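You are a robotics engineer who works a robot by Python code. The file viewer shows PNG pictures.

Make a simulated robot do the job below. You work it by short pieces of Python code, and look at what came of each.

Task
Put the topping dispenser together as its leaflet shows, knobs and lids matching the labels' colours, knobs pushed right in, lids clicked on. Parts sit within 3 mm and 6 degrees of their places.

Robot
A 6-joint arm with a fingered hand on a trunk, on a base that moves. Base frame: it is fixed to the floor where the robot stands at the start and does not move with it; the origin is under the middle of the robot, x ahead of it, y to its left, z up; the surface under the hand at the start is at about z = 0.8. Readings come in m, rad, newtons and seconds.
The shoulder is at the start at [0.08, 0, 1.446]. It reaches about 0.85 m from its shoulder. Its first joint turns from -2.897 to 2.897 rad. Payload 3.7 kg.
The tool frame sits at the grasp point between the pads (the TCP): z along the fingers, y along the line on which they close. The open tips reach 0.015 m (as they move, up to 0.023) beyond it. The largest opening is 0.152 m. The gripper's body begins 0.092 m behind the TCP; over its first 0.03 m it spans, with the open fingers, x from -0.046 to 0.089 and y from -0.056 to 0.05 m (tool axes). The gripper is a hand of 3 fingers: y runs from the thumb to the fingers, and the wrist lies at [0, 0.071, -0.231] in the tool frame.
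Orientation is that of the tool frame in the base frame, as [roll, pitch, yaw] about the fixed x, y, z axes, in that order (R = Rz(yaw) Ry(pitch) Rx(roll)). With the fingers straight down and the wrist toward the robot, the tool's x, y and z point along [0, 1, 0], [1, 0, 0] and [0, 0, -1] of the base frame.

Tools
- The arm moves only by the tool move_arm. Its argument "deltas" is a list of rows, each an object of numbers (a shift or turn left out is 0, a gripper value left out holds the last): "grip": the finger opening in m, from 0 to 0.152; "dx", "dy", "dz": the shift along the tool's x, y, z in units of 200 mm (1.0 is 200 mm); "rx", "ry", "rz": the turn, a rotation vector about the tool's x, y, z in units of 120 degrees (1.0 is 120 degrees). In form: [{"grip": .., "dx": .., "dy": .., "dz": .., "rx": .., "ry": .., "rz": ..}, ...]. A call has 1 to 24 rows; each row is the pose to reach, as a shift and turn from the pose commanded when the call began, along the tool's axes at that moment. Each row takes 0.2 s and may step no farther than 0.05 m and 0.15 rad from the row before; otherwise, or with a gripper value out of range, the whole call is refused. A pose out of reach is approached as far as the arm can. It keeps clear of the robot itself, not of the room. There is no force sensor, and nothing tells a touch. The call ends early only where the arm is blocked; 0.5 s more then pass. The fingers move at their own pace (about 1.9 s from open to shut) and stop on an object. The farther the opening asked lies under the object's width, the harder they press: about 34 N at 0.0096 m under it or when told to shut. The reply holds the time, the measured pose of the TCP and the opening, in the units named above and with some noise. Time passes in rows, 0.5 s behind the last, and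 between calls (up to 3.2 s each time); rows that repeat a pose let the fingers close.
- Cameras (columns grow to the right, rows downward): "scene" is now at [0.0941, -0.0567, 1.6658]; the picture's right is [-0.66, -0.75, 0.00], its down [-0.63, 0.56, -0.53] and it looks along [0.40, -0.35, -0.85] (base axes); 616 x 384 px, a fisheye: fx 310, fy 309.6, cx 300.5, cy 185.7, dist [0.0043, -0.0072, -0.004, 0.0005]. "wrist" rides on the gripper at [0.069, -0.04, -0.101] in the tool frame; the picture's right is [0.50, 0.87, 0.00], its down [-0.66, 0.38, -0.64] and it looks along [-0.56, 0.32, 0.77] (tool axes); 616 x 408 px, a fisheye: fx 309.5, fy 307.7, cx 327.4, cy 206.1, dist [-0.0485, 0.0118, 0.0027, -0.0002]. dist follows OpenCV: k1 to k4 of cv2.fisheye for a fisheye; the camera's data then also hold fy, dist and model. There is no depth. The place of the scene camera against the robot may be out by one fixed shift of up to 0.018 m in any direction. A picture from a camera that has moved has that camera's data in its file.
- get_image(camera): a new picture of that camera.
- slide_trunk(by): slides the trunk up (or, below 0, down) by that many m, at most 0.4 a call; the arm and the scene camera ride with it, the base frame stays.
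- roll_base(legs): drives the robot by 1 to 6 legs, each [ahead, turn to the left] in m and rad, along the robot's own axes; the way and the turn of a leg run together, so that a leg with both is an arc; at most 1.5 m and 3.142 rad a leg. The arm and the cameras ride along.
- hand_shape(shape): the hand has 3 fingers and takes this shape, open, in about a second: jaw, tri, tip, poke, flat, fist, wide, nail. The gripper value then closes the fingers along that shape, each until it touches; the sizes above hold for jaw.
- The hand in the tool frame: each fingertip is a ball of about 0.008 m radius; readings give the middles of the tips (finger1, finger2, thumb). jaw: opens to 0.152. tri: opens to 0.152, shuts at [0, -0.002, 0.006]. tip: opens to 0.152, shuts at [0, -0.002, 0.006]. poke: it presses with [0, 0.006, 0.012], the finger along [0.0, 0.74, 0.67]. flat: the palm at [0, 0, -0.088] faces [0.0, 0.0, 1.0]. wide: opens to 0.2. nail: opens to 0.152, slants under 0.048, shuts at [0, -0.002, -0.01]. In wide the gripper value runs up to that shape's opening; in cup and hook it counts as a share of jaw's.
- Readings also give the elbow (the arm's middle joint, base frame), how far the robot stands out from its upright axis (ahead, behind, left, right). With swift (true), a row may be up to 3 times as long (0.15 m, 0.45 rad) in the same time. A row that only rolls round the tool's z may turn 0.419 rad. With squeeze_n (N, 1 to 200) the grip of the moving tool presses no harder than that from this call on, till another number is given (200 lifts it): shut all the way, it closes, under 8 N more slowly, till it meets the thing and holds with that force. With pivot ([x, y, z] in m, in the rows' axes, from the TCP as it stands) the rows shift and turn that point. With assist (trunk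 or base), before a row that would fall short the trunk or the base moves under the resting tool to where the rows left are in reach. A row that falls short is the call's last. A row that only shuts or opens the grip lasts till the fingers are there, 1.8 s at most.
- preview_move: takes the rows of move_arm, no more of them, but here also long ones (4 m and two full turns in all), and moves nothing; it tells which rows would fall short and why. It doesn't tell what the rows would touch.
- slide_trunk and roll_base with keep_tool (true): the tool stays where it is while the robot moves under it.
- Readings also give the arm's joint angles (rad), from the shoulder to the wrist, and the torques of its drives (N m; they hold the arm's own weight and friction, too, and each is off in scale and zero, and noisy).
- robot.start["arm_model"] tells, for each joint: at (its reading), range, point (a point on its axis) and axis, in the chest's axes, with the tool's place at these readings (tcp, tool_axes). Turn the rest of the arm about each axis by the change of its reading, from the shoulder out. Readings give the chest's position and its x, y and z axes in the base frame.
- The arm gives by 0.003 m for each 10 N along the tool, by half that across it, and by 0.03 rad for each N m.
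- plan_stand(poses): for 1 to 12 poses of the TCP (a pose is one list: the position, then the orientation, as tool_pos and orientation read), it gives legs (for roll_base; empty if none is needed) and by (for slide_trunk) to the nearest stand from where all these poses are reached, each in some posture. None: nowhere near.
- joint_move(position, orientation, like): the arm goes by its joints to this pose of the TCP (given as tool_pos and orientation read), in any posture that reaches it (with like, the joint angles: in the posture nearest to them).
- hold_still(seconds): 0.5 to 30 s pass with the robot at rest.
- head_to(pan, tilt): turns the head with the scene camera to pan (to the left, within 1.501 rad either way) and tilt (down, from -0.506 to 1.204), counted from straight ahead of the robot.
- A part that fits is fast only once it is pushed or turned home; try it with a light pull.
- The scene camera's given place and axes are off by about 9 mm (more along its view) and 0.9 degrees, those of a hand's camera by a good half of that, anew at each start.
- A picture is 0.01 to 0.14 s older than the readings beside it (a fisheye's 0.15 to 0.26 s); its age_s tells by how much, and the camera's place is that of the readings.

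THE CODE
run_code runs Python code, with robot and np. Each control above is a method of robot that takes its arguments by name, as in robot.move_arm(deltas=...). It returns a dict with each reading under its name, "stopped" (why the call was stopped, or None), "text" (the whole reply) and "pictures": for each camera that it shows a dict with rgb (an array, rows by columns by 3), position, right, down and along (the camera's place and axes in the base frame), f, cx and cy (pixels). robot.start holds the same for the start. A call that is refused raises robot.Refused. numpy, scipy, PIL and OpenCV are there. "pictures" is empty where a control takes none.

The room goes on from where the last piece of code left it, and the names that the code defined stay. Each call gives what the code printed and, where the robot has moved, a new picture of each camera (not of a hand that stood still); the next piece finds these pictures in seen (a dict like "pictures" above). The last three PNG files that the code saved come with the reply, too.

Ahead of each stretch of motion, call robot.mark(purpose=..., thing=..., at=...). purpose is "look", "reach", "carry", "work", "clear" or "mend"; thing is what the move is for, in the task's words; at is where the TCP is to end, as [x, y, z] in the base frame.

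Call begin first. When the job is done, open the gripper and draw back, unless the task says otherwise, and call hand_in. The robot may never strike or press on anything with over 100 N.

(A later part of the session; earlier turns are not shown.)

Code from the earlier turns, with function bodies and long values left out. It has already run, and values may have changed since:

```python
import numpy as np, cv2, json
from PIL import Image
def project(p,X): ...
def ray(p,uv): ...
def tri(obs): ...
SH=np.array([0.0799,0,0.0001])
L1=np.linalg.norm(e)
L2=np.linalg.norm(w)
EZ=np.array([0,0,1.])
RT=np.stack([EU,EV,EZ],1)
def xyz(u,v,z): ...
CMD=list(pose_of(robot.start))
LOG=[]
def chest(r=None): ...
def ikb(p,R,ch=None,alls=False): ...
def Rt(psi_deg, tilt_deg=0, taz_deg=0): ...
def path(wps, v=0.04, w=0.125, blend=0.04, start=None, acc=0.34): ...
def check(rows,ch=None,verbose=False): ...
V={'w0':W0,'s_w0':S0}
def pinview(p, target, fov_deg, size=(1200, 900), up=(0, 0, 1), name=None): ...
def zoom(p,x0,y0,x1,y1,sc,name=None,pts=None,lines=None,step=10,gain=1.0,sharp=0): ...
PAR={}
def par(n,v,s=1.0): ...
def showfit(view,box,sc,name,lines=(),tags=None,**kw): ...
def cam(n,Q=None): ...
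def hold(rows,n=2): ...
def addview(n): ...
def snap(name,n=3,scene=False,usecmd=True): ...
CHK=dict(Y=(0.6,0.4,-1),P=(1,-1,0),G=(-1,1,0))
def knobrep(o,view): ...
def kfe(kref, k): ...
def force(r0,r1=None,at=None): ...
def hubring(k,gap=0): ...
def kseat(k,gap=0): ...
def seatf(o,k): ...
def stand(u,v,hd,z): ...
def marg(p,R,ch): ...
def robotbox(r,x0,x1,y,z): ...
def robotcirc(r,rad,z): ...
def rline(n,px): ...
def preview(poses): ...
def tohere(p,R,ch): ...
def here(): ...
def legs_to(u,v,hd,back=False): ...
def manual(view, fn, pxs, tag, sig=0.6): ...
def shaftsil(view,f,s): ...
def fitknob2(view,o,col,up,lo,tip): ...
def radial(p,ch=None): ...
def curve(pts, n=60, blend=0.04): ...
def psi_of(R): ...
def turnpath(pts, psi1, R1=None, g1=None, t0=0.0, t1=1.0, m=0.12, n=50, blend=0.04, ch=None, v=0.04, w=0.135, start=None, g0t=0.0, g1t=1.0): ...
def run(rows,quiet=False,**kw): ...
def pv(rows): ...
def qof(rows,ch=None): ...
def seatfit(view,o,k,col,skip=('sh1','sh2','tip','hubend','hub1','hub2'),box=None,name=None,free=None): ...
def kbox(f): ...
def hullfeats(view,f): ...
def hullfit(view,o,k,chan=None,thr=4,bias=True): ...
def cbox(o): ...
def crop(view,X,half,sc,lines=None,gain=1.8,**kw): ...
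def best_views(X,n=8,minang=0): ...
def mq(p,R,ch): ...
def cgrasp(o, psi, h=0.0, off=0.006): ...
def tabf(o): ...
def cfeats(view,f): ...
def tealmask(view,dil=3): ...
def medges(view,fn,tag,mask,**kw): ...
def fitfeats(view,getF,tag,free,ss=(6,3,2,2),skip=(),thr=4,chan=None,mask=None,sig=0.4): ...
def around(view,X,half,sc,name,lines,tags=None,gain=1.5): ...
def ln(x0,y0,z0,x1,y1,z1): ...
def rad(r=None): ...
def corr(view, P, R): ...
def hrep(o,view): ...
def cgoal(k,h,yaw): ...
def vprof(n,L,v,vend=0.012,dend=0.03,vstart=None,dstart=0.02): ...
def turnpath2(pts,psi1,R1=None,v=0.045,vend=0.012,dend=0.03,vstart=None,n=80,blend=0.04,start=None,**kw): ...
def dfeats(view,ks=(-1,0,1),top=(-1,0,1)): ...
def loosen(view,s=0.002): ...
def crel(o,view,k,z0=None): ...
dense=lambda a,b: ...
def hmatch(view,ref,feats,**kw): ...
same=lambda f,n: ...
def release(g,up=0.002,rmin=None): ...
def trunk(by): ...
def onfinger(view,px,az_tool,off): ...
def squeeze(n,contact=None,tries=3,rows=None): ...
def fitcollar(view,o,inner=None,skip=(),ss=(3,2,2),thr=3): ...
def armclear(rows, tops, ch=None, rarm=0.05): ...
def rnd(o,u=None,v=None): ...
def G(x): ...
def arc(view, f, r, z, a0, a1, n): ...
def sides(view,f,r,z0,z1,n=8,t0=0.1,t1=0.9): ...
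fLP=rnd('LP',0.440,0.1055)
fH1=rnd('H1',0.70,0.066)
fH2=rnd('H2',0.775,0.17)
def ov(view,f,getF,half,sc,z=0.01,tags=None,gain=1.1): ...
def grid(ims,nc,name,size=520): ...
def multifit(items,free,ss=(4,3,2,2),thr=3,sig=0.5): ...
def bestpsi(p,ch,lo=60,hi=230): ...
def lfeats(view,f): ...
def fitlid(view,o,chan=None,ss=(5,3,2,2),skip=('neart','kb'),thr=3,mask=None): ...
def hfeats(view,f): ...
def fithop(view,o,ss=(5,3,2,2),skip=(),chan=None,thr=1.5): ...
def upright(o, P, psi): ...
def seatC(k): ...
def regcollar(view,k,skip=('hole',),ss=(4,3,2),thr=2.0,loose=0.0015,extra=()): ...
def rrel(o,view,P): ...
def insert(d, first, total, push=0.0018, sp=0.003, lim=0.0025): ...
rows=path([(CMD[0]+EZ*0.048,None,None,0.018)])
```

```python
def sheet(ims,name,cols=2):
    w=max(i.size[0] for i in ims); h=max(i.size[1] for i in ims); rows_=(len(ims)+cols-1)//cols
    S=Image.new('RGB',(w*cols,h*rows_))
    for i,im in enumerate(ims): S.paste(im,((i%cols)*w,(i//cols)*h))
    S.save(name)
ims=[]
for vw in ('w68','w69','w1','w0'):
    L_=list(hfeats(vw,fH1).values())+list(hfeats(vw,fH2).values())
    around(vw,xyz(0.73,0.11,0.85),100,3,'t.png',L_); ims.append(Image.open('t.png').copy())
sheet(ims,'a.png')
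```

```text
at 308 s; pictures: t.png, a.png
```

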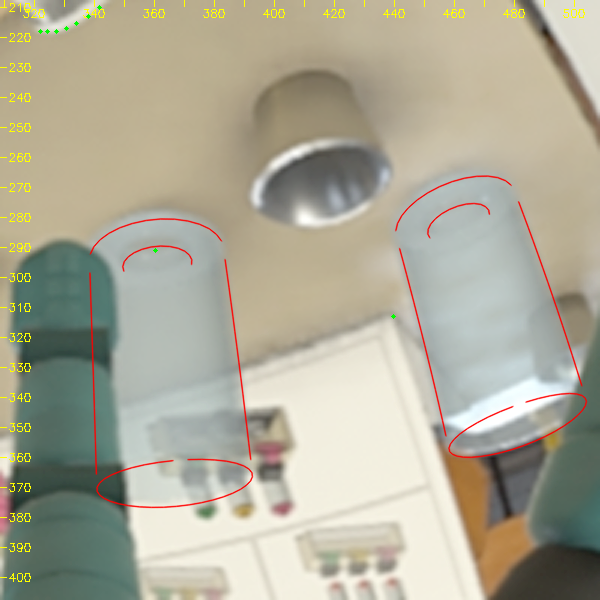

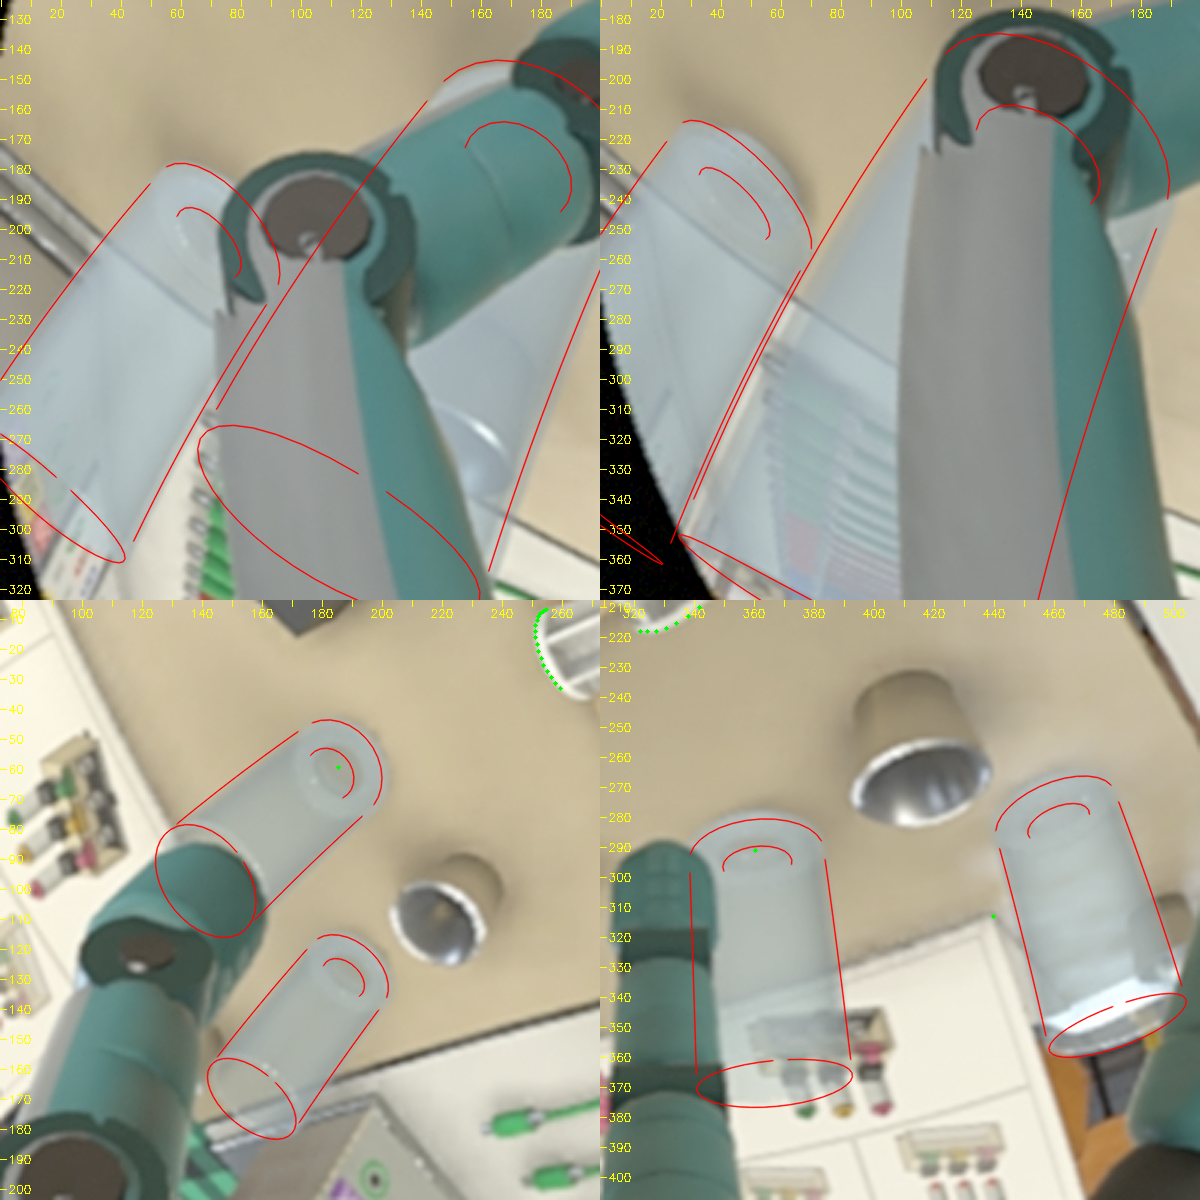

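```python
items=[(vw,f_,hfeats,tag,(-1,0,1),('bore','top')) for vw in ('w0','w1','w68') for f_,tag in ((fH1,'H1f'),(fH2,'H2f'))]
multifit(items,lambda n:n in('H1.u','H1.v','H2.u','H2.v'),ss=(4,3,2,2),thr=1.5)
print([(k,round(PAR[k],4)) for k in ('H1.u','H1.v','H2.u','H2.v')])
items=[(vw,fLP,lfeats,'LPf',CHK['P'],('neart','kb','kt')) for vw in ('w0','w1','w9','w5')]
multifit(items,lambda n:n in('LP.u','LP.v'),ss=(5,3,2,2),thr=3)
print([(k,round(PAR[k],4)) for k in ('LP.u','LP.v')])
# cups
for nm,l in (('c1',[('w0',(270,65)),('w1',(391,93)),('w9',(565,149))]),('c2',[('w0',(416,269)),('w1',(219,111)),('w9',(398,286))])):
    X=tri([cam(v_) for v_,_ in l],[p for _,p in l]) if False else None
    A=np.zeros((3,3)); b=np.zeros(3)
    for v_,p in l:
        C=cam(v_); d=np.ravel(ray(C,np.array(p,float))); d/=np.linalg.norm(d); M=np.eye(3)-np.outer(d,d); A+=M; b+=M@C['position']
    print(nm,np.linalg.solve(A,b)@RT)
```

```text
rms 1.08 n 192
  off w68 H1f [ 0.5  0.2 -0.3 -1.9 -1.9 -1.9]
[('H1.u', np.float64(0.6979)), ('H1.v', np.float64(0.0674)), ('H2.u', np.float64(0.7741)), ('H2.v', np.float64(0.17))]
rms 1.25 n 117
  off w9 LPf [2.  1.  1.  1.5 1.  1.8]
[('LP.u', np.float64(0.44)), ('LP.v', np.float64(0.1061))]
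c1 [0.45000101 0.19761752 0.83547923]
c2 [0.67707513 0.15372819 0.83667288]
at 308 s; pictures: none, as the robot has not moved
```

```python
par('Cp.R',0.0225,0.01); par('Cp.r',0.017,0.01); par('Cp.h',0.036,0.01)
fc1=rnd('c1',0.450,0.1976); fc2=rnd('c2',0.677,0.1537); fc3=rnd('c3',0.94,0.17)
def conesil(view,f,sgn,t0=0.15,t1=0.85,n=6):
    Cp=cam(view)['position']; t=np.linspace(t0,t1,n)
    def fn(Q):
        O=f(Q,0.,0.,0.); ex=f(Q,1.,0.,0.)-O; ey=f(Q,0.,1.,0.)-O; ez=f(Q,0.,0.,1.)-O; d=Cp-O; x,y,z=d@ex,d@ey,d@ez
        r0,R_,h=Q['Cp.r'],Q['Cp.R'],Q['Cp.h']; k=(R_-r0)/h; c=(r0+k*z)/np.hypot(x,y); a=np.arctan2(y,x)+sgn*np.arccos(np.clip(c,-1,1))
        r=r0+(R_-r0)*t; return f(Q,r*np.cos(a),r*np.sin(a),h*t)
    return fn
def pfeats(view,f):
    O=f(PAR,0.,0.,0.); d=cam(view)['position']-O; x,y,z=[d@(f(PAR,*e)-O) for e in np.eye(3)]
    c=(PAR['Cp.r']+(PAR['Cp.R']-PAR['Cp.r'])/PAR['Cp.h']*z)/np.hypot(x,y)
    F=dict(rim=arc(view,f,'Cp.R','Cp.h',75,285,16),rimn=arc(view,f,'Cp.R','Cp.h',-60,60,10))
    if c<0.9:
        am=np.degrees(np.arccos(c))*0.85
        F['bot']=arc(view,f,'Cp.r',0.,-am,am,9); F['s1']=conesil(view,f,1); F['s2']=conesil(view,f,-1)
    return F
def cupsheet(lst,name,half=35,sc=6):
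    ims=[]
    for vw,f_,tag in lst:
        im=around(vw,f_(PAR,0.,0.,0.02),half,sc,None,list(pfeats(vw,f_).values()),tags=[tag]); ims.append(Image.fromarray(im))
    sheet(ims,name,3)
LST=[(vw,f_,tag) for f_,tag in ((fc1,'c1'),(fc2,'c2')) for vw in ('w0','w1','w9')]
cupsheet(LST,'a.png')
multifit([(vw,f_,pfeats,tag,None,()) for vw,f_,tag in LST],lambda n:n.split('.')[0] in('c1','c2','Cp'),ss=(4,3,2,2),thr=4)
print({k:round(PAR[k],4) for k in PAR if k.split('.')[0] in ('c1','c2','Cp')})
cupsheet(LST,'b.png')
```

```text
rms 1.38 n 227
  off w1 c1 [ 1.5  0.8 -0.3  1.7  1.3  1.2]
  off w1 c2 [-1.7  0.8  1.1]
{'Cp.R': np.float64(0.0224), 'Cp.r': np.float64(0.0188), 'Cp.h': np.float64(0.0373), 'c1.u': np.float64(0.4497), 'c1.v': np.float64(0.1976), 'c2.u': np.float64(0.6775), 'c2.v': np.float64(0.1542)}
at 308 s; pictures: a.png, b.png
```

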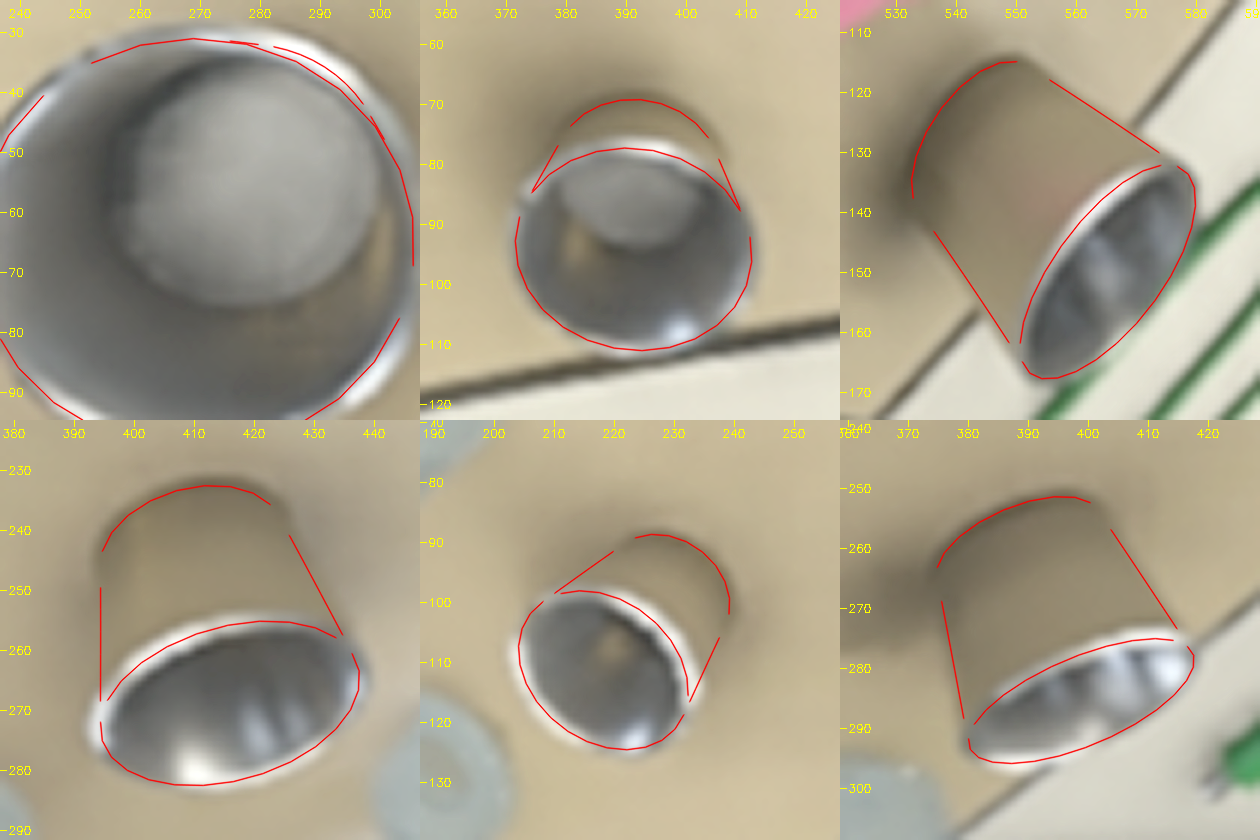

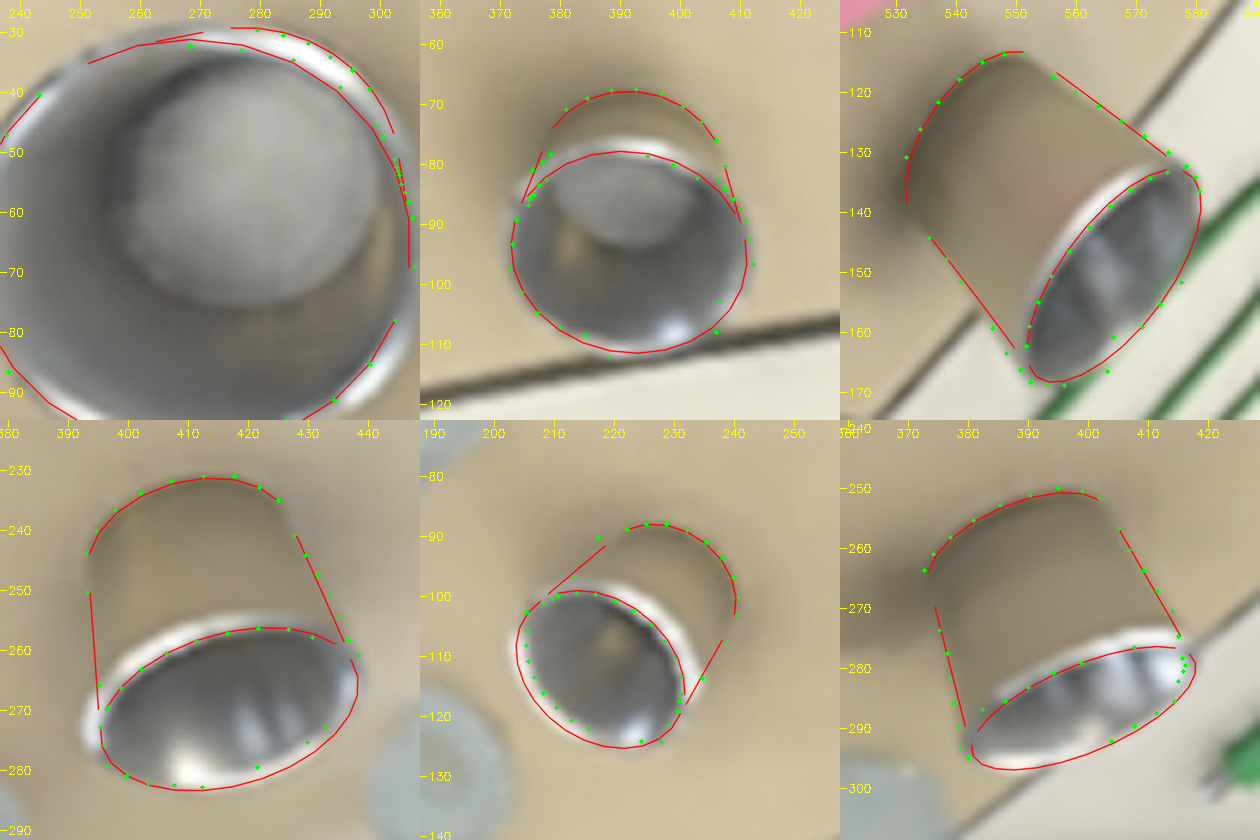

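```python
ims=[]
for vw in ('w0','w9','w74','s_w95','s_w0','s_w68'):
    addview(vw)
    q=project(cam(vw),fc3(PAR,0.,0.,0.02)); x0=int(np.clip(q[0]-30,0,616-60)); y0=int(np.clip(q[1]-30,0,V[vw]['rgb'].shape[0]-60))
    ims.append(Image.fromarray(showfit(vw,(x0,y0,x0+60,y0+60),7,None,list(pfeats(vw,fc3).values()),tags=['c3'],sharp=0.4,gain=1.2)))
sheet(ims,'a.png',3)
```

```text
at 308 s; pictures: a.png
```

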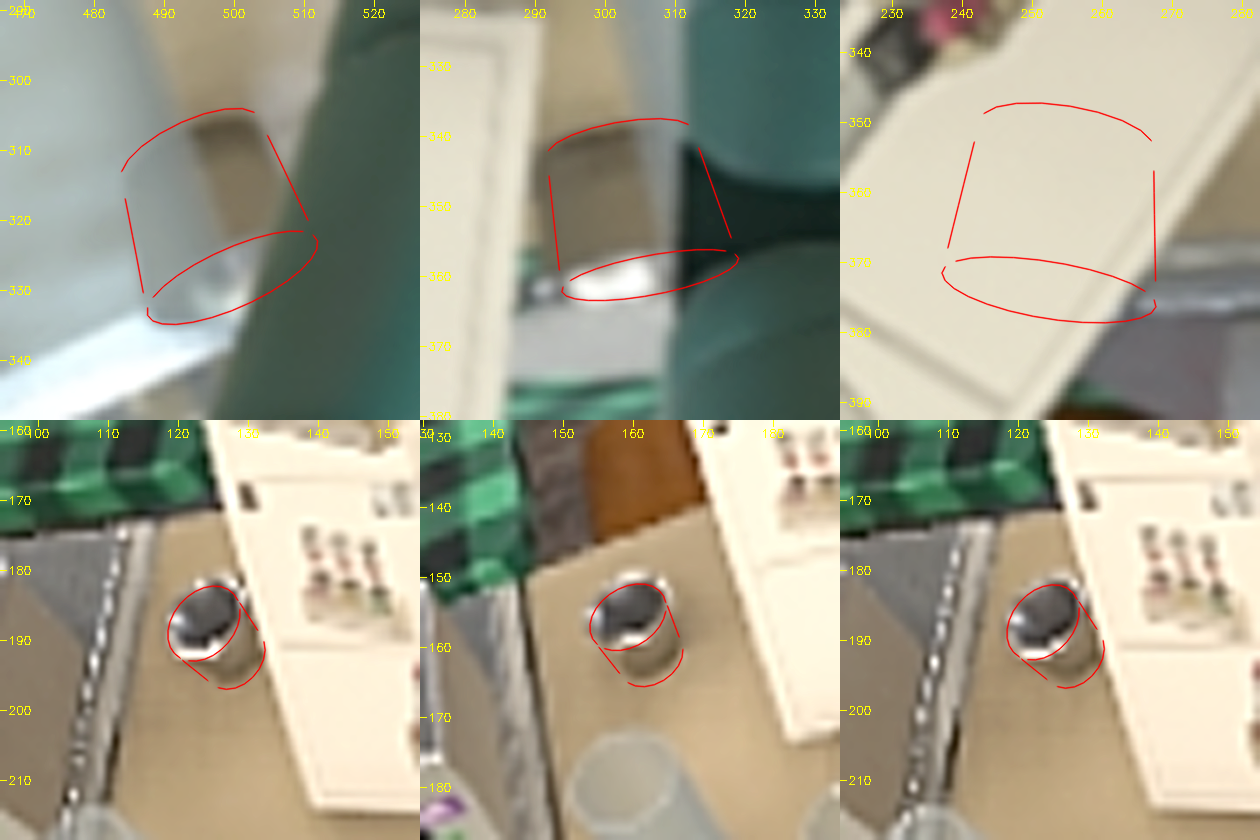

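```python
PAR['c3.u']=0.943; PAR['c3.v']=0.168
print(best_views(xyz(0.88,-0.08,0.92),14))
import os; print([f for f in os.listdir('.') if f.endswith('.png')])
```

```text
[(0.232, 'w74', [122.0, 354.0], -149, 13), (0.34, 'w85', [60.0, 235.0], -120, 25), (0.344, 'w84', [63.0, 230.0], -120, 26), (0.345, 'w83', [61.0, 224.0], -119, 27), (0.406, 'w16', [381.0, 299.0], -134, 18), (0.408, 'w15', [376.0, 296.0], -133, 20), (0.409, 'w13', [380.0, 300.0], -133, 21), (0.41, 'w11', [378.0, 297.0], -133, 22), (0.412, 'w12', [379.0, 298.0], -134, 22), (0.412, 'w14', [378.0, 296.0], -134, 22), (0.416, 'w17', [377.0, 287.0], -133, 23), (0.417, 'w10', [376.0, 288.0], -134, 23), (0.423, 'w90', [231.0, 373.0], -99, 16), (0.424, 'w63', [237.0, 353.0], -139, 16)]
['t.png', 'a.png', 'c.png', 'b.png']
at 308 s; pictures: none, as the robot has not moved
```

```python
pinview(cam('s_w95'),xyz(0.885,-0.075,0.93),42,size=(1200,900),name='a.png')
pinview(cam('w74'),xyz(0.88,-0.04,0.88),75,size=(1200,900),name='b.png');
pinview(cam('w84'),xyz(0.88,-0.08,0.92),65,size=(1200,900),name='c.png');
```

```text
at 308 s; pictures: a.png, b.png, c.png
```

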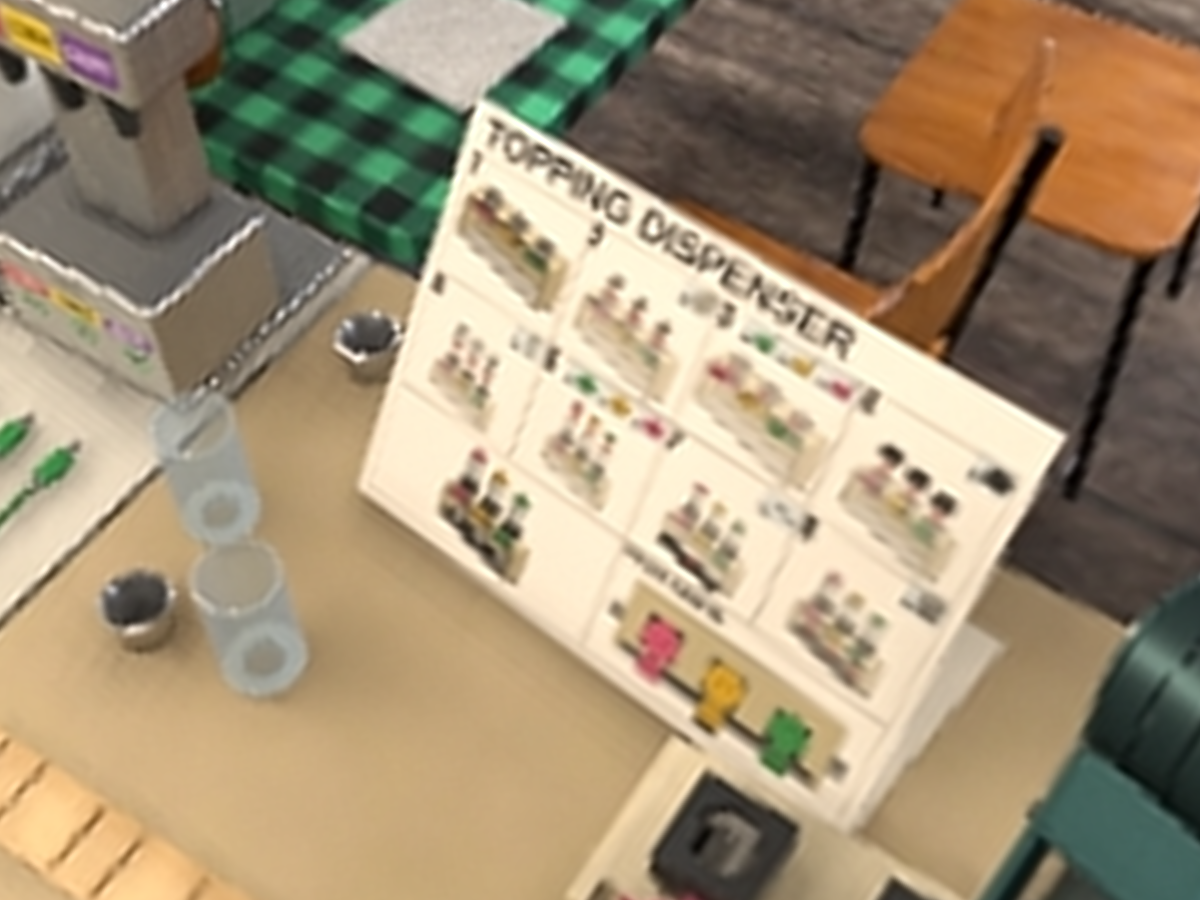

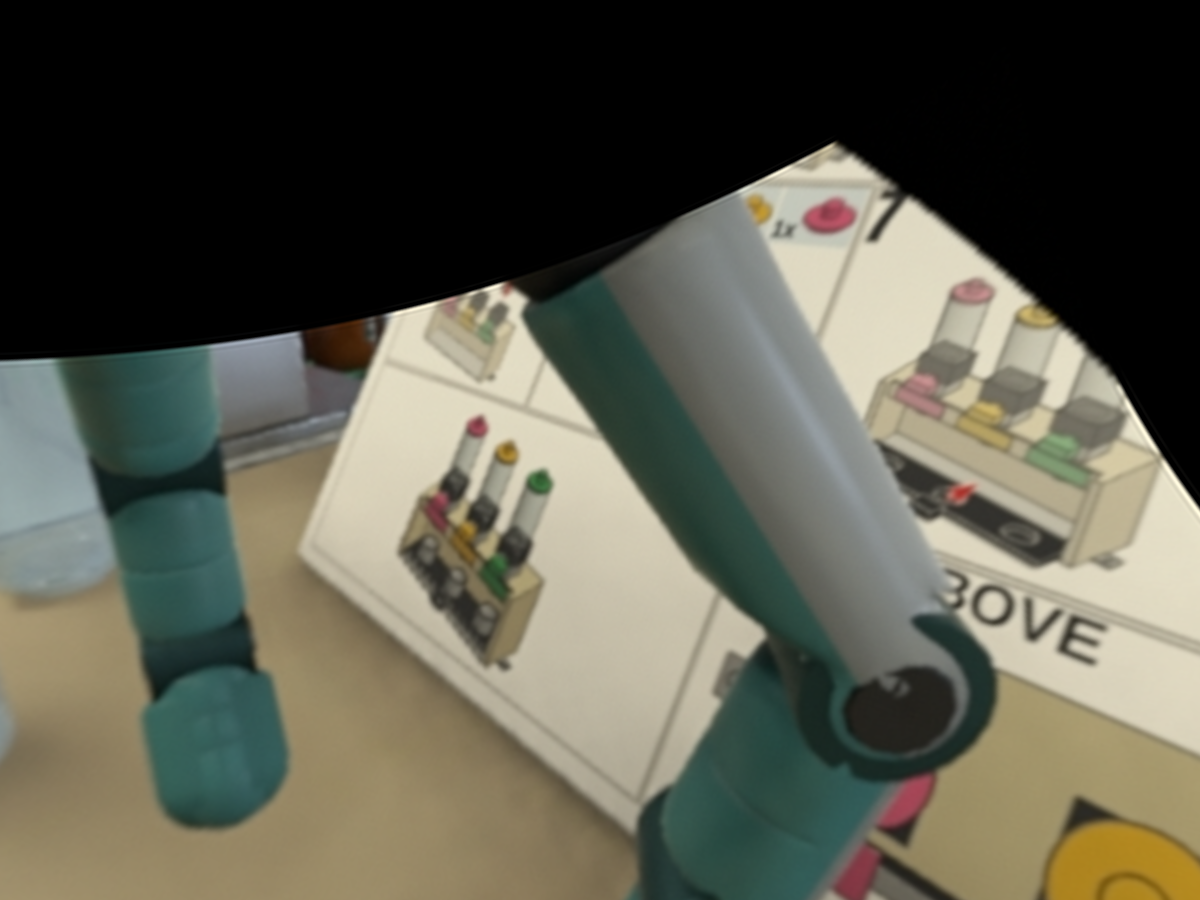

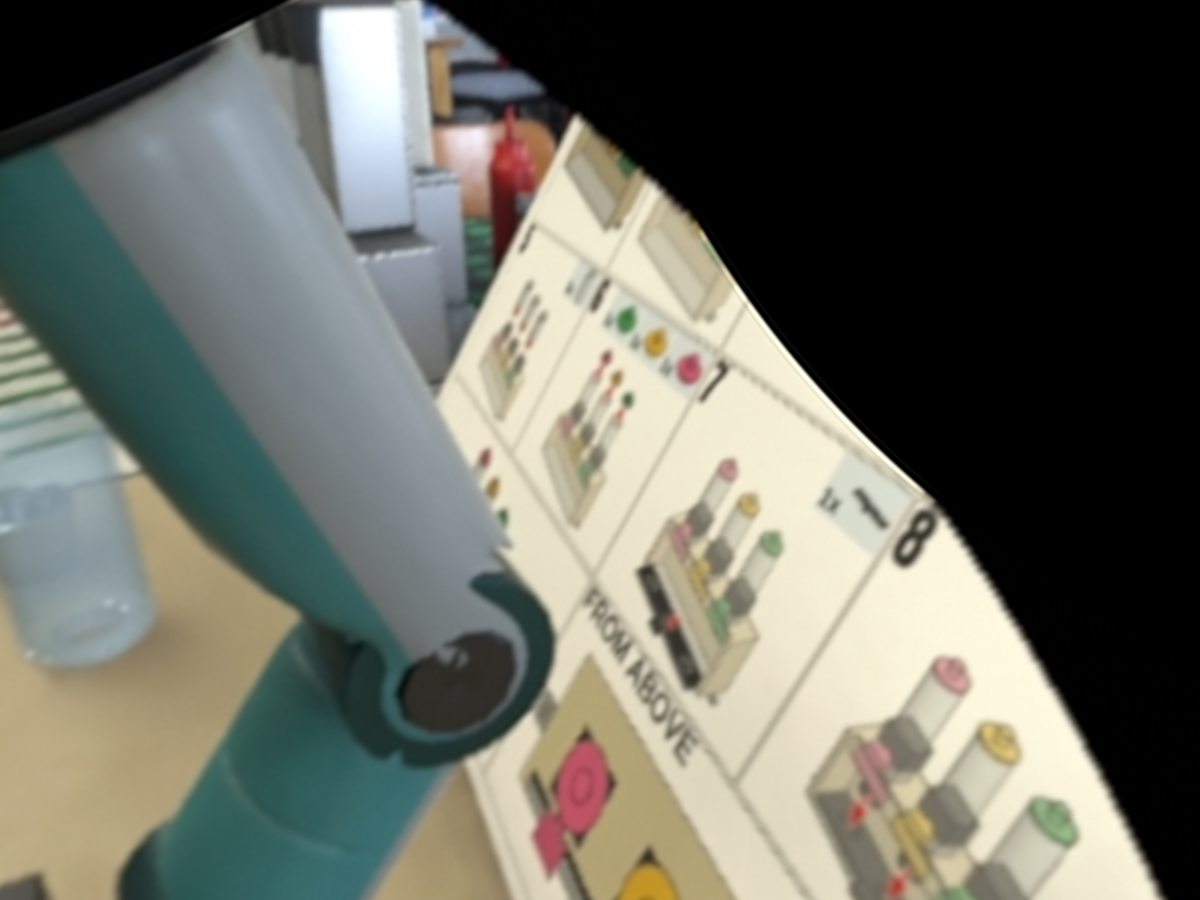

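```python
print(L1,L2,SH)
def bp(p,ch):
    a0=radial(p,ch); return max((mq(p,Rt(a0+d),ch),d) for d in range(-170,172,20))
def bz(p,u,v,hd,zs,fn): return max((fn(p,stand(u,v,hd,z)),z) for z in zs)
KP=dict(H1=xyz(.698,.067,.9056),H2=xyz(.774,.17,.9056),pY=xyz(.682,-.384,1.12),pP=xyz(.682,-.279,1.12),pG=xyz(.682,-.489,1.12),LP=xyz(.44,.106,.826),LY=xyz(.549,-.535,.826),LG=xyz(.618,-.64,.826),Th=xyz(.54,-.25,.83),Ti=xyz(.55,-.384,.835))
def cupm(p,ch,tilt=45,azs=(0,)): return max((mq(p,Rt(a,tilt,a),ch),a) for a in azs)
for (u,v) in ((0.24,-0.19),(0.24,-0.13),(0.24,-0.07),(0.2,-0.1),(0.27,-0.1)):
    hd=0; print('stand',u,v)
    for z in (1.47,1.38,1.3,1.2):
        ch=stand(u,v,hd,z)
        s=' '.join('%s %.2f/%d'%(k,*bp(p,ch)) for k,p in KP.items())
        s+=' | '+' '.join('%.2f'%cupm(xyz(.65,-.384+k*.105,.84),ch,t)[0] for k in (1,0,-1) for t in (45,65))
        s+=' | '+' '.join('%.2f/%d'%cupm(p,ch,t,az) for p,t,az in ((xyz(.45,.198,.83),35,range(0,121,20)),(xyz(.678,.154,.83),35,range(-20,81,20)),(xyz(.943,.168,.83),40,(-10,0))))
        print(' ',z,s.replace('-9.00','x').replace('0.','.'))
```

```text
0.34313570201889515 0.26406843809891406 [0.0799 0.     0.0001]
stand 0.24 -0.19
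  1.47 H1 .72/130 H2 x/170 pY .16/150 pP .09/150 pG .27/150 LP .86/130 LY .83/-130 LG x/170 Th .21/90 Ti .82/-130 | .20 .10 .37 1.03 .73 .65 | .68/0 .49/40 x/0
  1.38 H1 .49/130 H2 .54/150 pY -.10/170 pP -.19/170 pG .03/150 LP .58/130 LY .67/-130 LG .62/150 Th .11/110 Ti .55/-130 | .17 .01 .31 .70 .36 .66 | .30/0 .46/-20 x/0
  1.3 H1 .33/150 H2 .57/130 pY -.31/150 pP -.39/130 pG -.13/170 LP .42/150 LY .42/150 LG .67/130 Th .10/130 Ti .29/130 | .01 .00 .01 .42 .06 .38 | .01/0 .15/-20 x/0
  1.2 H1 .09/150 H2 .34/130 pY -.41/110 pP -.44/110 pG -.28/150 LP .11/150 LY .24/150 LG .39/130 Th -.10/130 Ti .06/150 | -.43 .06 -.39 .03 -.28 .04 | -.32/0 -.17/-20 x/0
stand 0.24 -0.13
  1.47 H1 .62/130 H2 .50/150 pY .21/150 pP .12/150 pG .32/150 LP .84/130 LY .61/150 LG x/170 Th .27/90 Ti .85/-130 | .29 .20 .50 .85 .46 x | .58/0 .66/0 x/0
  1.38 H1 .44/130 H2 .68/130 pY -.04/170 pP -.14/170 pG .14/150 LP .56/130 LY .74/130 LG x/170 Th .18/110 Ti .57/-130 | .26 .11 .33 .66 .43 .70 | .23/0 .33/-20 x/0
  1.3 H1 .32/150 H2 .46/130 pY -.22/170 pP -.35/130 pG -.02/150 LP .30/130 LY .50/130 LG .56/150 Th .17/130 Ti .40/-150 | .01 .12 .03 .38 .14 .41 | -.06/0 .04/-20 x/0
  1.2 H1 .02/150 H2 .29/150 pY -.35/130 pP -.43/110 pG -.15/170 LP .00/150 LY .31/150 LG .56/130 Th -.05/150 Ti .10/150 | -.41 .06 -.34 .02 -.19 .08 | -.43/0 -.28/-20 x/0
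stand 0.24 -0.07
  1.47 H1 .54/130 H2 .63/130 pY .29/150 pP .17/150 pG .37/130 LP .81/130 LY x/170 LG x/170 Th .83/-130 Ti .90/-130 | .40 1.00 .75 .56 x x | .55/0 .63/-20 x/0
  1.38 H1 .42/150 H2 .60/130 pY .06/150 pP -.08/170 pG .26/150 LP .47/130 LY .65/130 LG x/170 Th .56/-130 Ti .61/-130 | .31 .69 .37 .66 .57 .55 | .20/0 .25/-20 x/0
  1.3 H1 .29/150 H2 .38/130 pY -.10/170 pP -.29/170 pG .12/150 LP .19/130 LY .61/130 LG x/170 Th .30/-130 Ti .40/150 | .01 .40 .08 .38 .25 .48 | -.11/0 -.04/-20 x/0
  1.2 H1 -.03/150 H2 .23/150 pY -.25/150 pP -.40/130 pG .01/150 LP -.10/130 LY .35/150 LG .30/150 Th .06/150 Ti .17/150 | -.38 .03 -.26 .05 -.07 .16 | -.51/0 -.38/-20 .34/0
stand 0.2 -0.1
  1.47 H1 .69/130 H2 .21/150 pY .30/150 pP .21/150 pG .39/130 LP .83/130 LY .16/170 LG x/170 Th .40/90 Ti .90/-130 | .44 .35 .68 .60 x x | .56/0 .63/40 x/0
  1.38 H1 .47/130 H2 .66/130 pY .09/150 pP -.04/170 pG .28/150 LP .56/130 LY .71/130 LG x/170 Th .32/110 Ti .61/-130 | .33 .26 .38 .71 .56 .66 | .21/0 .34/-20 x/0
  1.3 H1 .33/150 H2 .51/130 pY -.06/170 pP -.22/170 pG .14/150 LP .30/130 LY .59/130 LG x/170 Th .31/130 Ti .40/150 | .03 .26 .09 .43 .24 .50 | -.09/120 .05/-20 x/0
  1.2 H1 .07/150 H2 .31/150 pY -.21/170 pP -.35/130 pG .03/150 LP -.01/150 LY .34/150 LG .41/150 Th .08/150 Ti .17/150 | -.35 .08 -.25 .08 -.08 .18 | -.47/120 -.27/-20 x/0
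stand 0.27 -0.1
  1.47 H1 .50/130 H2 .72/130 pY .20/150 pP .10/150 pG .32/150 LP .82/130 LY .50/150 LG x/170 Th .81/-130 Ti .86/-130 | .27 1.00 .68 .79 .31 x | .57/0 .64/-20 x/0
  1.38 H1 .42/-150 H2 .57/130 pY -.05/170 pP -.18/170 pG .14/150 LP .49/130 LY .77/130 LG x/170 Th .52/-130 Ti .57/-130 | .24 .69 .32 .62 .45 .69 | .22/0 .26/-20 x/0
  1.3 H1 .27/150 H2 .36/150 pY -.23/170 pP -.38/130 pG -.02/150 LP .22/130 LY .52/130 LG .41/150 Th .25/-130 Ti .40/-150 | -.00 .40 .03 .34 .15 .40 | -.08/0 -.03/-20 x/0
  1.2 H1 -.05/170 H2 .20/150 pY -.36/130 pP -.44/110 pG -.14/170 LP -.09/130 LY .32/150 LG .61/130 Th -.07/150 Ti .11/150 | -.42 .01 -.33 -.01 -.17 .08 | -.47/0 -.37/-20 .32/-10
at 308 s; pictures: none, as the robot has not moved
```

```python
zs=[l[2]['chest position'][2] for l in LOG]; print(min(zs),max(zs))
out=[]
for v_ in V:
    if v_[0]!='w': continue
    C=cam(v_); c,A=chest(V[v_]['r']); X=c-A[:,0]*0.1-EZ*0.45; d=X-C['position']; d/=np.linalg.norm(d); q=project(C,X)
    out.append((round(float(np.degrees(np.arccos(d@C['along'])))),v_,q.round().tolist(),round(c[2],3)))
print(sorted(out)[:10])
for n_,(a,v_,q,z) in zip('abc',sorted(out)[:3]): Image.fromarray(V[v_]['rgb']).resize((1232,816),Image.LANCZOS).save(n_+'.png')
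print(sorted(set((tuple(np.round(l[2]['stands out'][1:],3))) for l in LOG))[:10])
```

```text
1.2859 1.4772
[(58, 'w83', [626.0, 258.0], np.float64(1.362)), (59, 'w84', [632.0, 259.0], np.float64(1.362)), (60, 'w57', [208.0, 494.0], np.float64(1.475)), (60, 'w85', [634.0, 263.0], np.float64(1.361)), (63, 'w58', [205.0, 509.0], np.float64(1.475)), (63, 'w59', [206.0, 510.0], np.float64(1.475)), (66, 'w95', [673.0, 191.0], np.float64(1.475)), (69, 'w93', [685.0, 207.0], np.float64(1.475)), (70, 'w94', [690.0, 213.0], np.float64(1.475)), (74, 'w75', [694.0, 315.0], np.float64(1.361))]
[(np.float64(0.268), np.float64(0.304), np.float64(0.304)), (np.float64(0.268), np.float64(0.304), np.float64(0.336)), (np.float64(0.268), np.float64(0.304), np.float64(0.338)), (np.float64(0.268), np.float64(0.304), np.float64(0.339)), (np.float64(0.268), np.float64(0.304), np.float64(0.34)), (np.float64(0.268), np.float64(0.304), np.float64(0.344)), (np.float64(0.268), np.float64(0.304), np.float64(0.345)), (np.float64(0.268), np.float64(0.304), np.float64(0.357)), (np.float64(0.268), np.float64(0.304), np.float64(0.361)), (np.float64(0.268), np.float64(0.304), np.float64(0.364))]
at 308 s; pictures: a.png, b.png, c.png
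```

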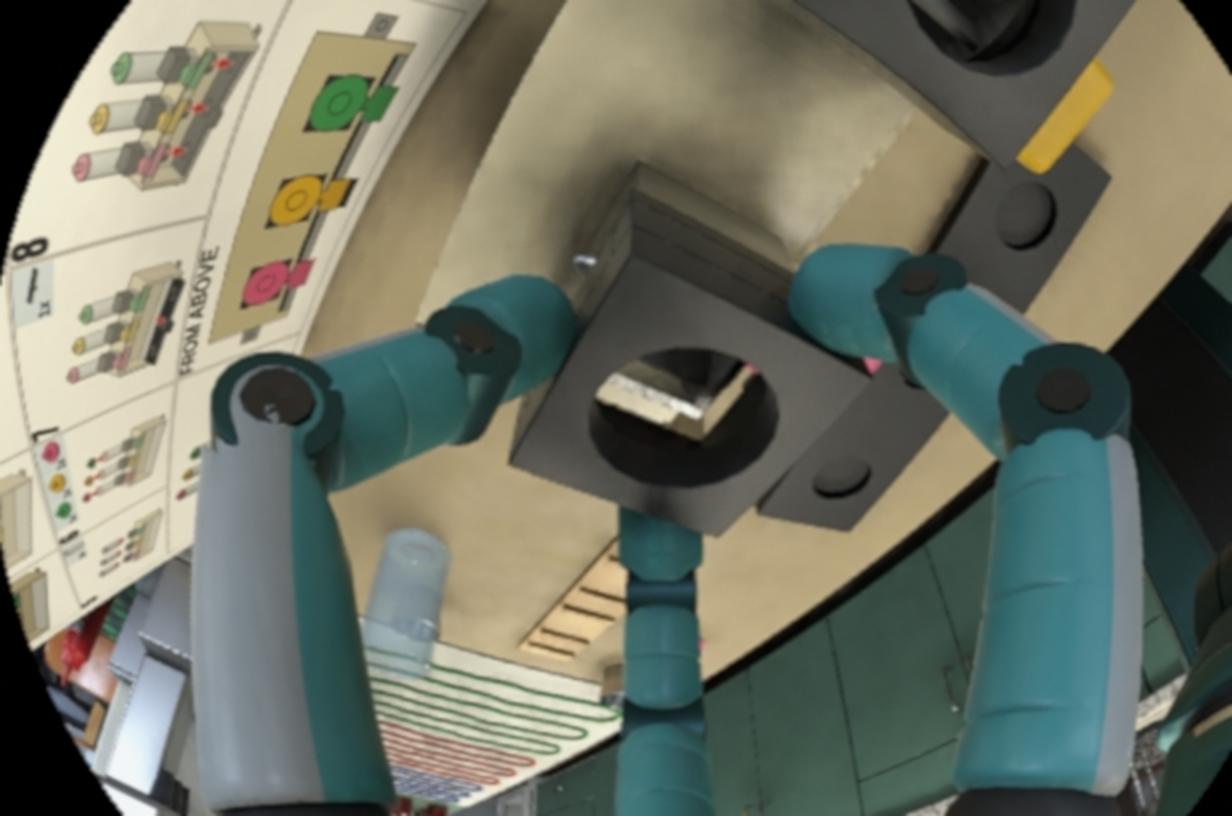

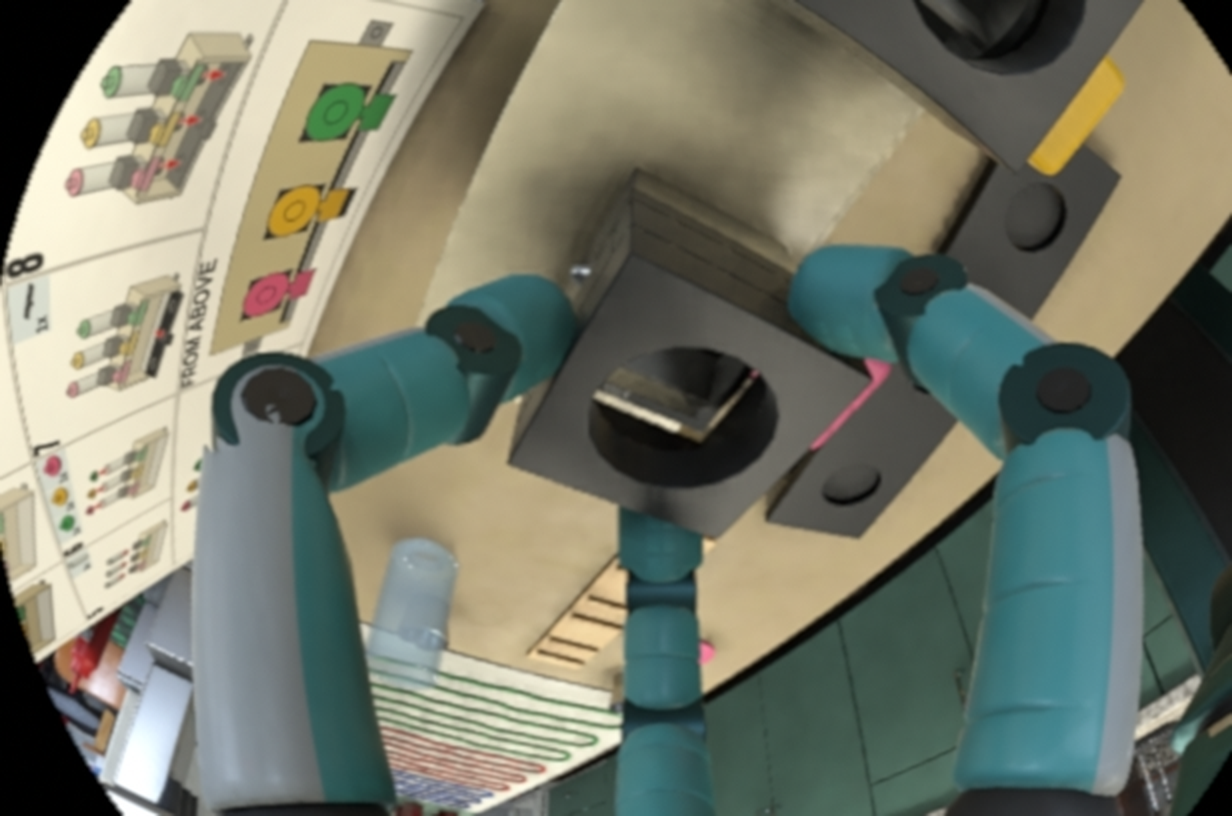

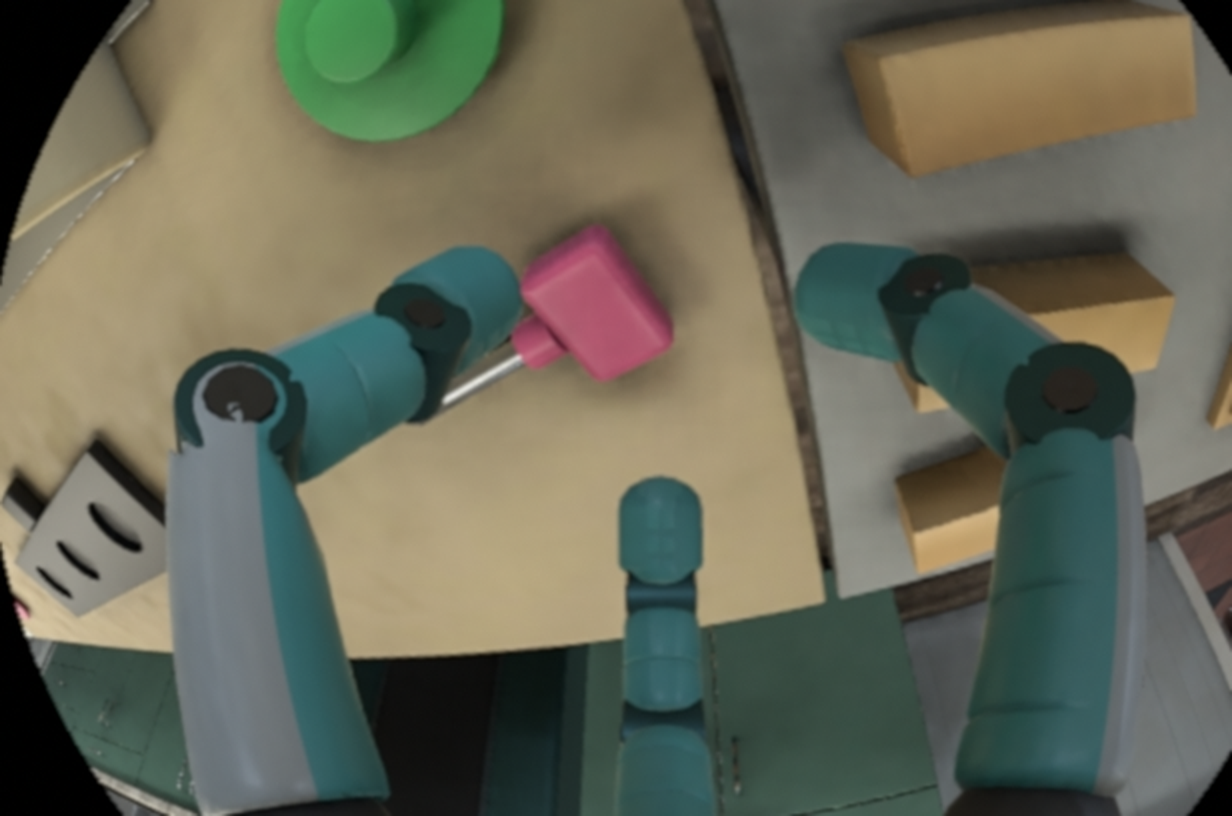

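```python
def mq2(p,R,ch):
    so=ikb(p,R,ch,True)
    if not so: return (-9,0)
    q,m=max(so,key=lambda s:s[1]); return round(float(min(m,q[3]-0.15,(q[1]+0.36) if abs(q[0])<0.9 else 9)),2),int(np.sign(q[5]))
for (u,v,hd) in ((0.27,-0.1,22),(0.26,-0.07,20)):
  for z in (1.47,1.4):
    ch=stand(u,v,hd,z); print(u,v,z)
    for p in (xyz(.54,-.25,.835),xyz(.46,-.35,.85),xyz(.57,-.384,.835)):
        a0=radial(p,ch); print('  rad %d'%a0,' '.join('%d:%.2f'%(d,mq(p,Rt(a0+d),ch)) for d in range(-170,171,20)).replace('0.','.'))
  for z in (1.47,):
    ch=stand(u,v,hd,z)
    for k in (1,0,-1):
        for zz in (1.085,1.10,1.125):
            p=xyz(.682,-.384+k*.105,zz); a0=radial(p,ch); print(k,zz,'rad %d'%a0,' '.join('%d:%.2f'%(d,mq(p,Rt(a0+d),ch)) for d in range(110,175,10)).replace('0.','.'))
```

```text
0.27 -0.1 1.47
  rad -42 -170:.20 -150:.75 -130:.81 -110:.57 -90:.35 -70:.17 -50:.03 -30:-.06 -10:-.11 10:-.11 30:-.07 50:.03 70:.17 90:.31 110:.24 130:.17 150:.75 170:.20
  rad -67 -170:.16 -150:.69 -130:.78 -110:.55 -90:.34 -70:.16 -50:.02 -30:-.08 -10:-.13 10:-.13 30:-.08 50:.02 70:.16 90:.34 110:.55 130:.78 150:.69 170:.17
  rad -54 -170:.17 -150:.70 -130:.89 -110:.68 -90:.50 -70:.36 -50:.28 -30:.18 -10:-9.00 10:-9.00 30:.18 50:.28 70:.36 90:.50 110:.68 130:.89 150:.70 170:.17
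0.27 -0.1 1.4
  rad -42 -170:.13 -150:.58 -130:.60 -110:.36 -90:.14 -70:-.05 -50:-.21 -30:-.33 -10:-.39 10:-.39 30:-.33 50:-.21 70:-.05 90:.14 110:.22 130:.15 150:.58 170:.13
  rad -67 -170:.11 -150:.55 -130:.56 -110:.34 -90:.13 -70:-.06 -50:-.22 -30:-.34 -10:-.41 10:-.41 30:-.34 50:-.22 70:-.06 90:.13 110:.34 130:.56 150:.55 170:.11
  rad -54 -170:.11 -150:.55 -130:.67 -110:.46 -90:.27 -70:.10 -50:-.04 -30:-.13 -10:-.18 10:-.18 30:-.13 50:-.04 70:.10 90:.27 110:.46 130:.67 150:.55 170:.11
1 1.085 rad -31 110:-.01 120:.07 130:.14 140:.20 150:.25 160:.15 170:.01
1 1.1 rad -31 110:-.04 120:.03 130:.10 140:.15 150:.20 160:.14 170:-.00
1 1.125 rad -31 110:-.10 120:-.03 130:.03 140:.08 150:.12 160:.11 170:-.01
0 1.085 rad -42 110:.10 120:.18 130:.24 140:.31 150:.32 160:.17 170:.02
0 1.1 rad -42 110:.07 120:.14 130:.21 140:.26 150:.30 160:.16 170:.01
0 1.125 rad -42 110:.01 120:.08 130:.14 140:.20 150:.24 160:.14 170:-.00
-1 1.085 rad -51 110:.28 120:.35 130:.42 140:.48 150:.38 160:.21 170:.03
-1 1.1 rad -51 110:.24 120:.31 130:.38 140:.44 150:.36 160:.20 170:.03
-1 1.125 rad -51 110:.19 120:.26 130:.32 140:.37 150:.33 160:.18 170:.02
0.26 -0.07 1.47
  rad -45 -170:.18 -150:.73 -130:.82 -110:.58 -90:.37 -70:.20 -50:.06 -30:-.04 -10:-.08 10:-.08 30:-.04 50:.06 70:.19 90:.37 110:.31 130:.82 150:.73 170:.19
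  rad -67 -170:.16 -150:.67 -130:.80 -110:.57 -90:.37 -70:.19 -50:.06 -30:-.03 -10:-.08 10:-.08 30:-.03 50:.06 70:.19 90:.36 110:.57 130:.80 150:.67 170:.16
  rad -55 -170:.17 -150:.71 -130:.88 -110:.73 -90:.57 -70:.30 -50:-9.00 -30:-9.00 -10:-9.00 10:-9.00 30:-9.00 50:-9.00 70:.30 90:.57 110:.73 130:.88 150:.71 170:.17
0.26 -0.07 1.4
  rad -45 -170:.12 -150:.59 -130:.61 -110:.38 -90:.16 -70:-.03 -50:-.19 -30:-.30 -10:-.36 10:-.36 30:-.30 50:-.19 70:-.03 90:.16 110:.29 130:.60 150:.59 170:.12
  rad -67 -170:.10 -150:.54 -130:.58 -110:.36 -90:.16 -70:-.03 -50:-.19 -30:-.30 -10:-.37 10:-.37 30:-.30 50:-.19 70:-.03 90:.16 110:.36 130:.58 150:.54 170:.10
  rad -55 -170:.11 -150:.56 -130:.70 -110:.50 -90:.31 -70:.15 -50:.03 -30:-.04 -10:-.07 10:-.07 30:-.04 50:.03 70:.15 90:.31 110:.50 130:.70 150:.56 170:.11
1 1.085 rad -34 110:.03 120:.10 130:.17 140:.23 150:.28 160:.16 170:.01
1 1.1 rad -34 110:-.01 120:.07 130:.13 140:.19 150:.24 160:.14 170:.00
1 1.125 rad -34 110:-.06 120:.00 130:.06 140:.12 150:.16 160:.12 170:-.01
0 1.085 rad -44 110:.15 120:.23 130:.29 140:.36 150:.34 160:.18 170:.02
0 1.1 rad -44 110:.12 120:.19 130:.26 140:.31 150:.32 160:.17 170:.02
0 1.125 rad -44 110:.06 120:.13 130:.20 140:.25 150:.29 160:.15 170:.01
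-1 1.085 rad -52 110:.36 120:.43 130:.49 140:.55 150:.40 160:.22 170:.04
-1 1.1 rad -52 110:.33 120:.39 130:.46 140:.51 150:.39 160:.21 170:.04
-1 1.125 rad -52 110:.27 120:.34 130:.40 140:.45 150:.36 160:.20 170:.03
at 308 s; pictures: none, as the robot has not moved
```

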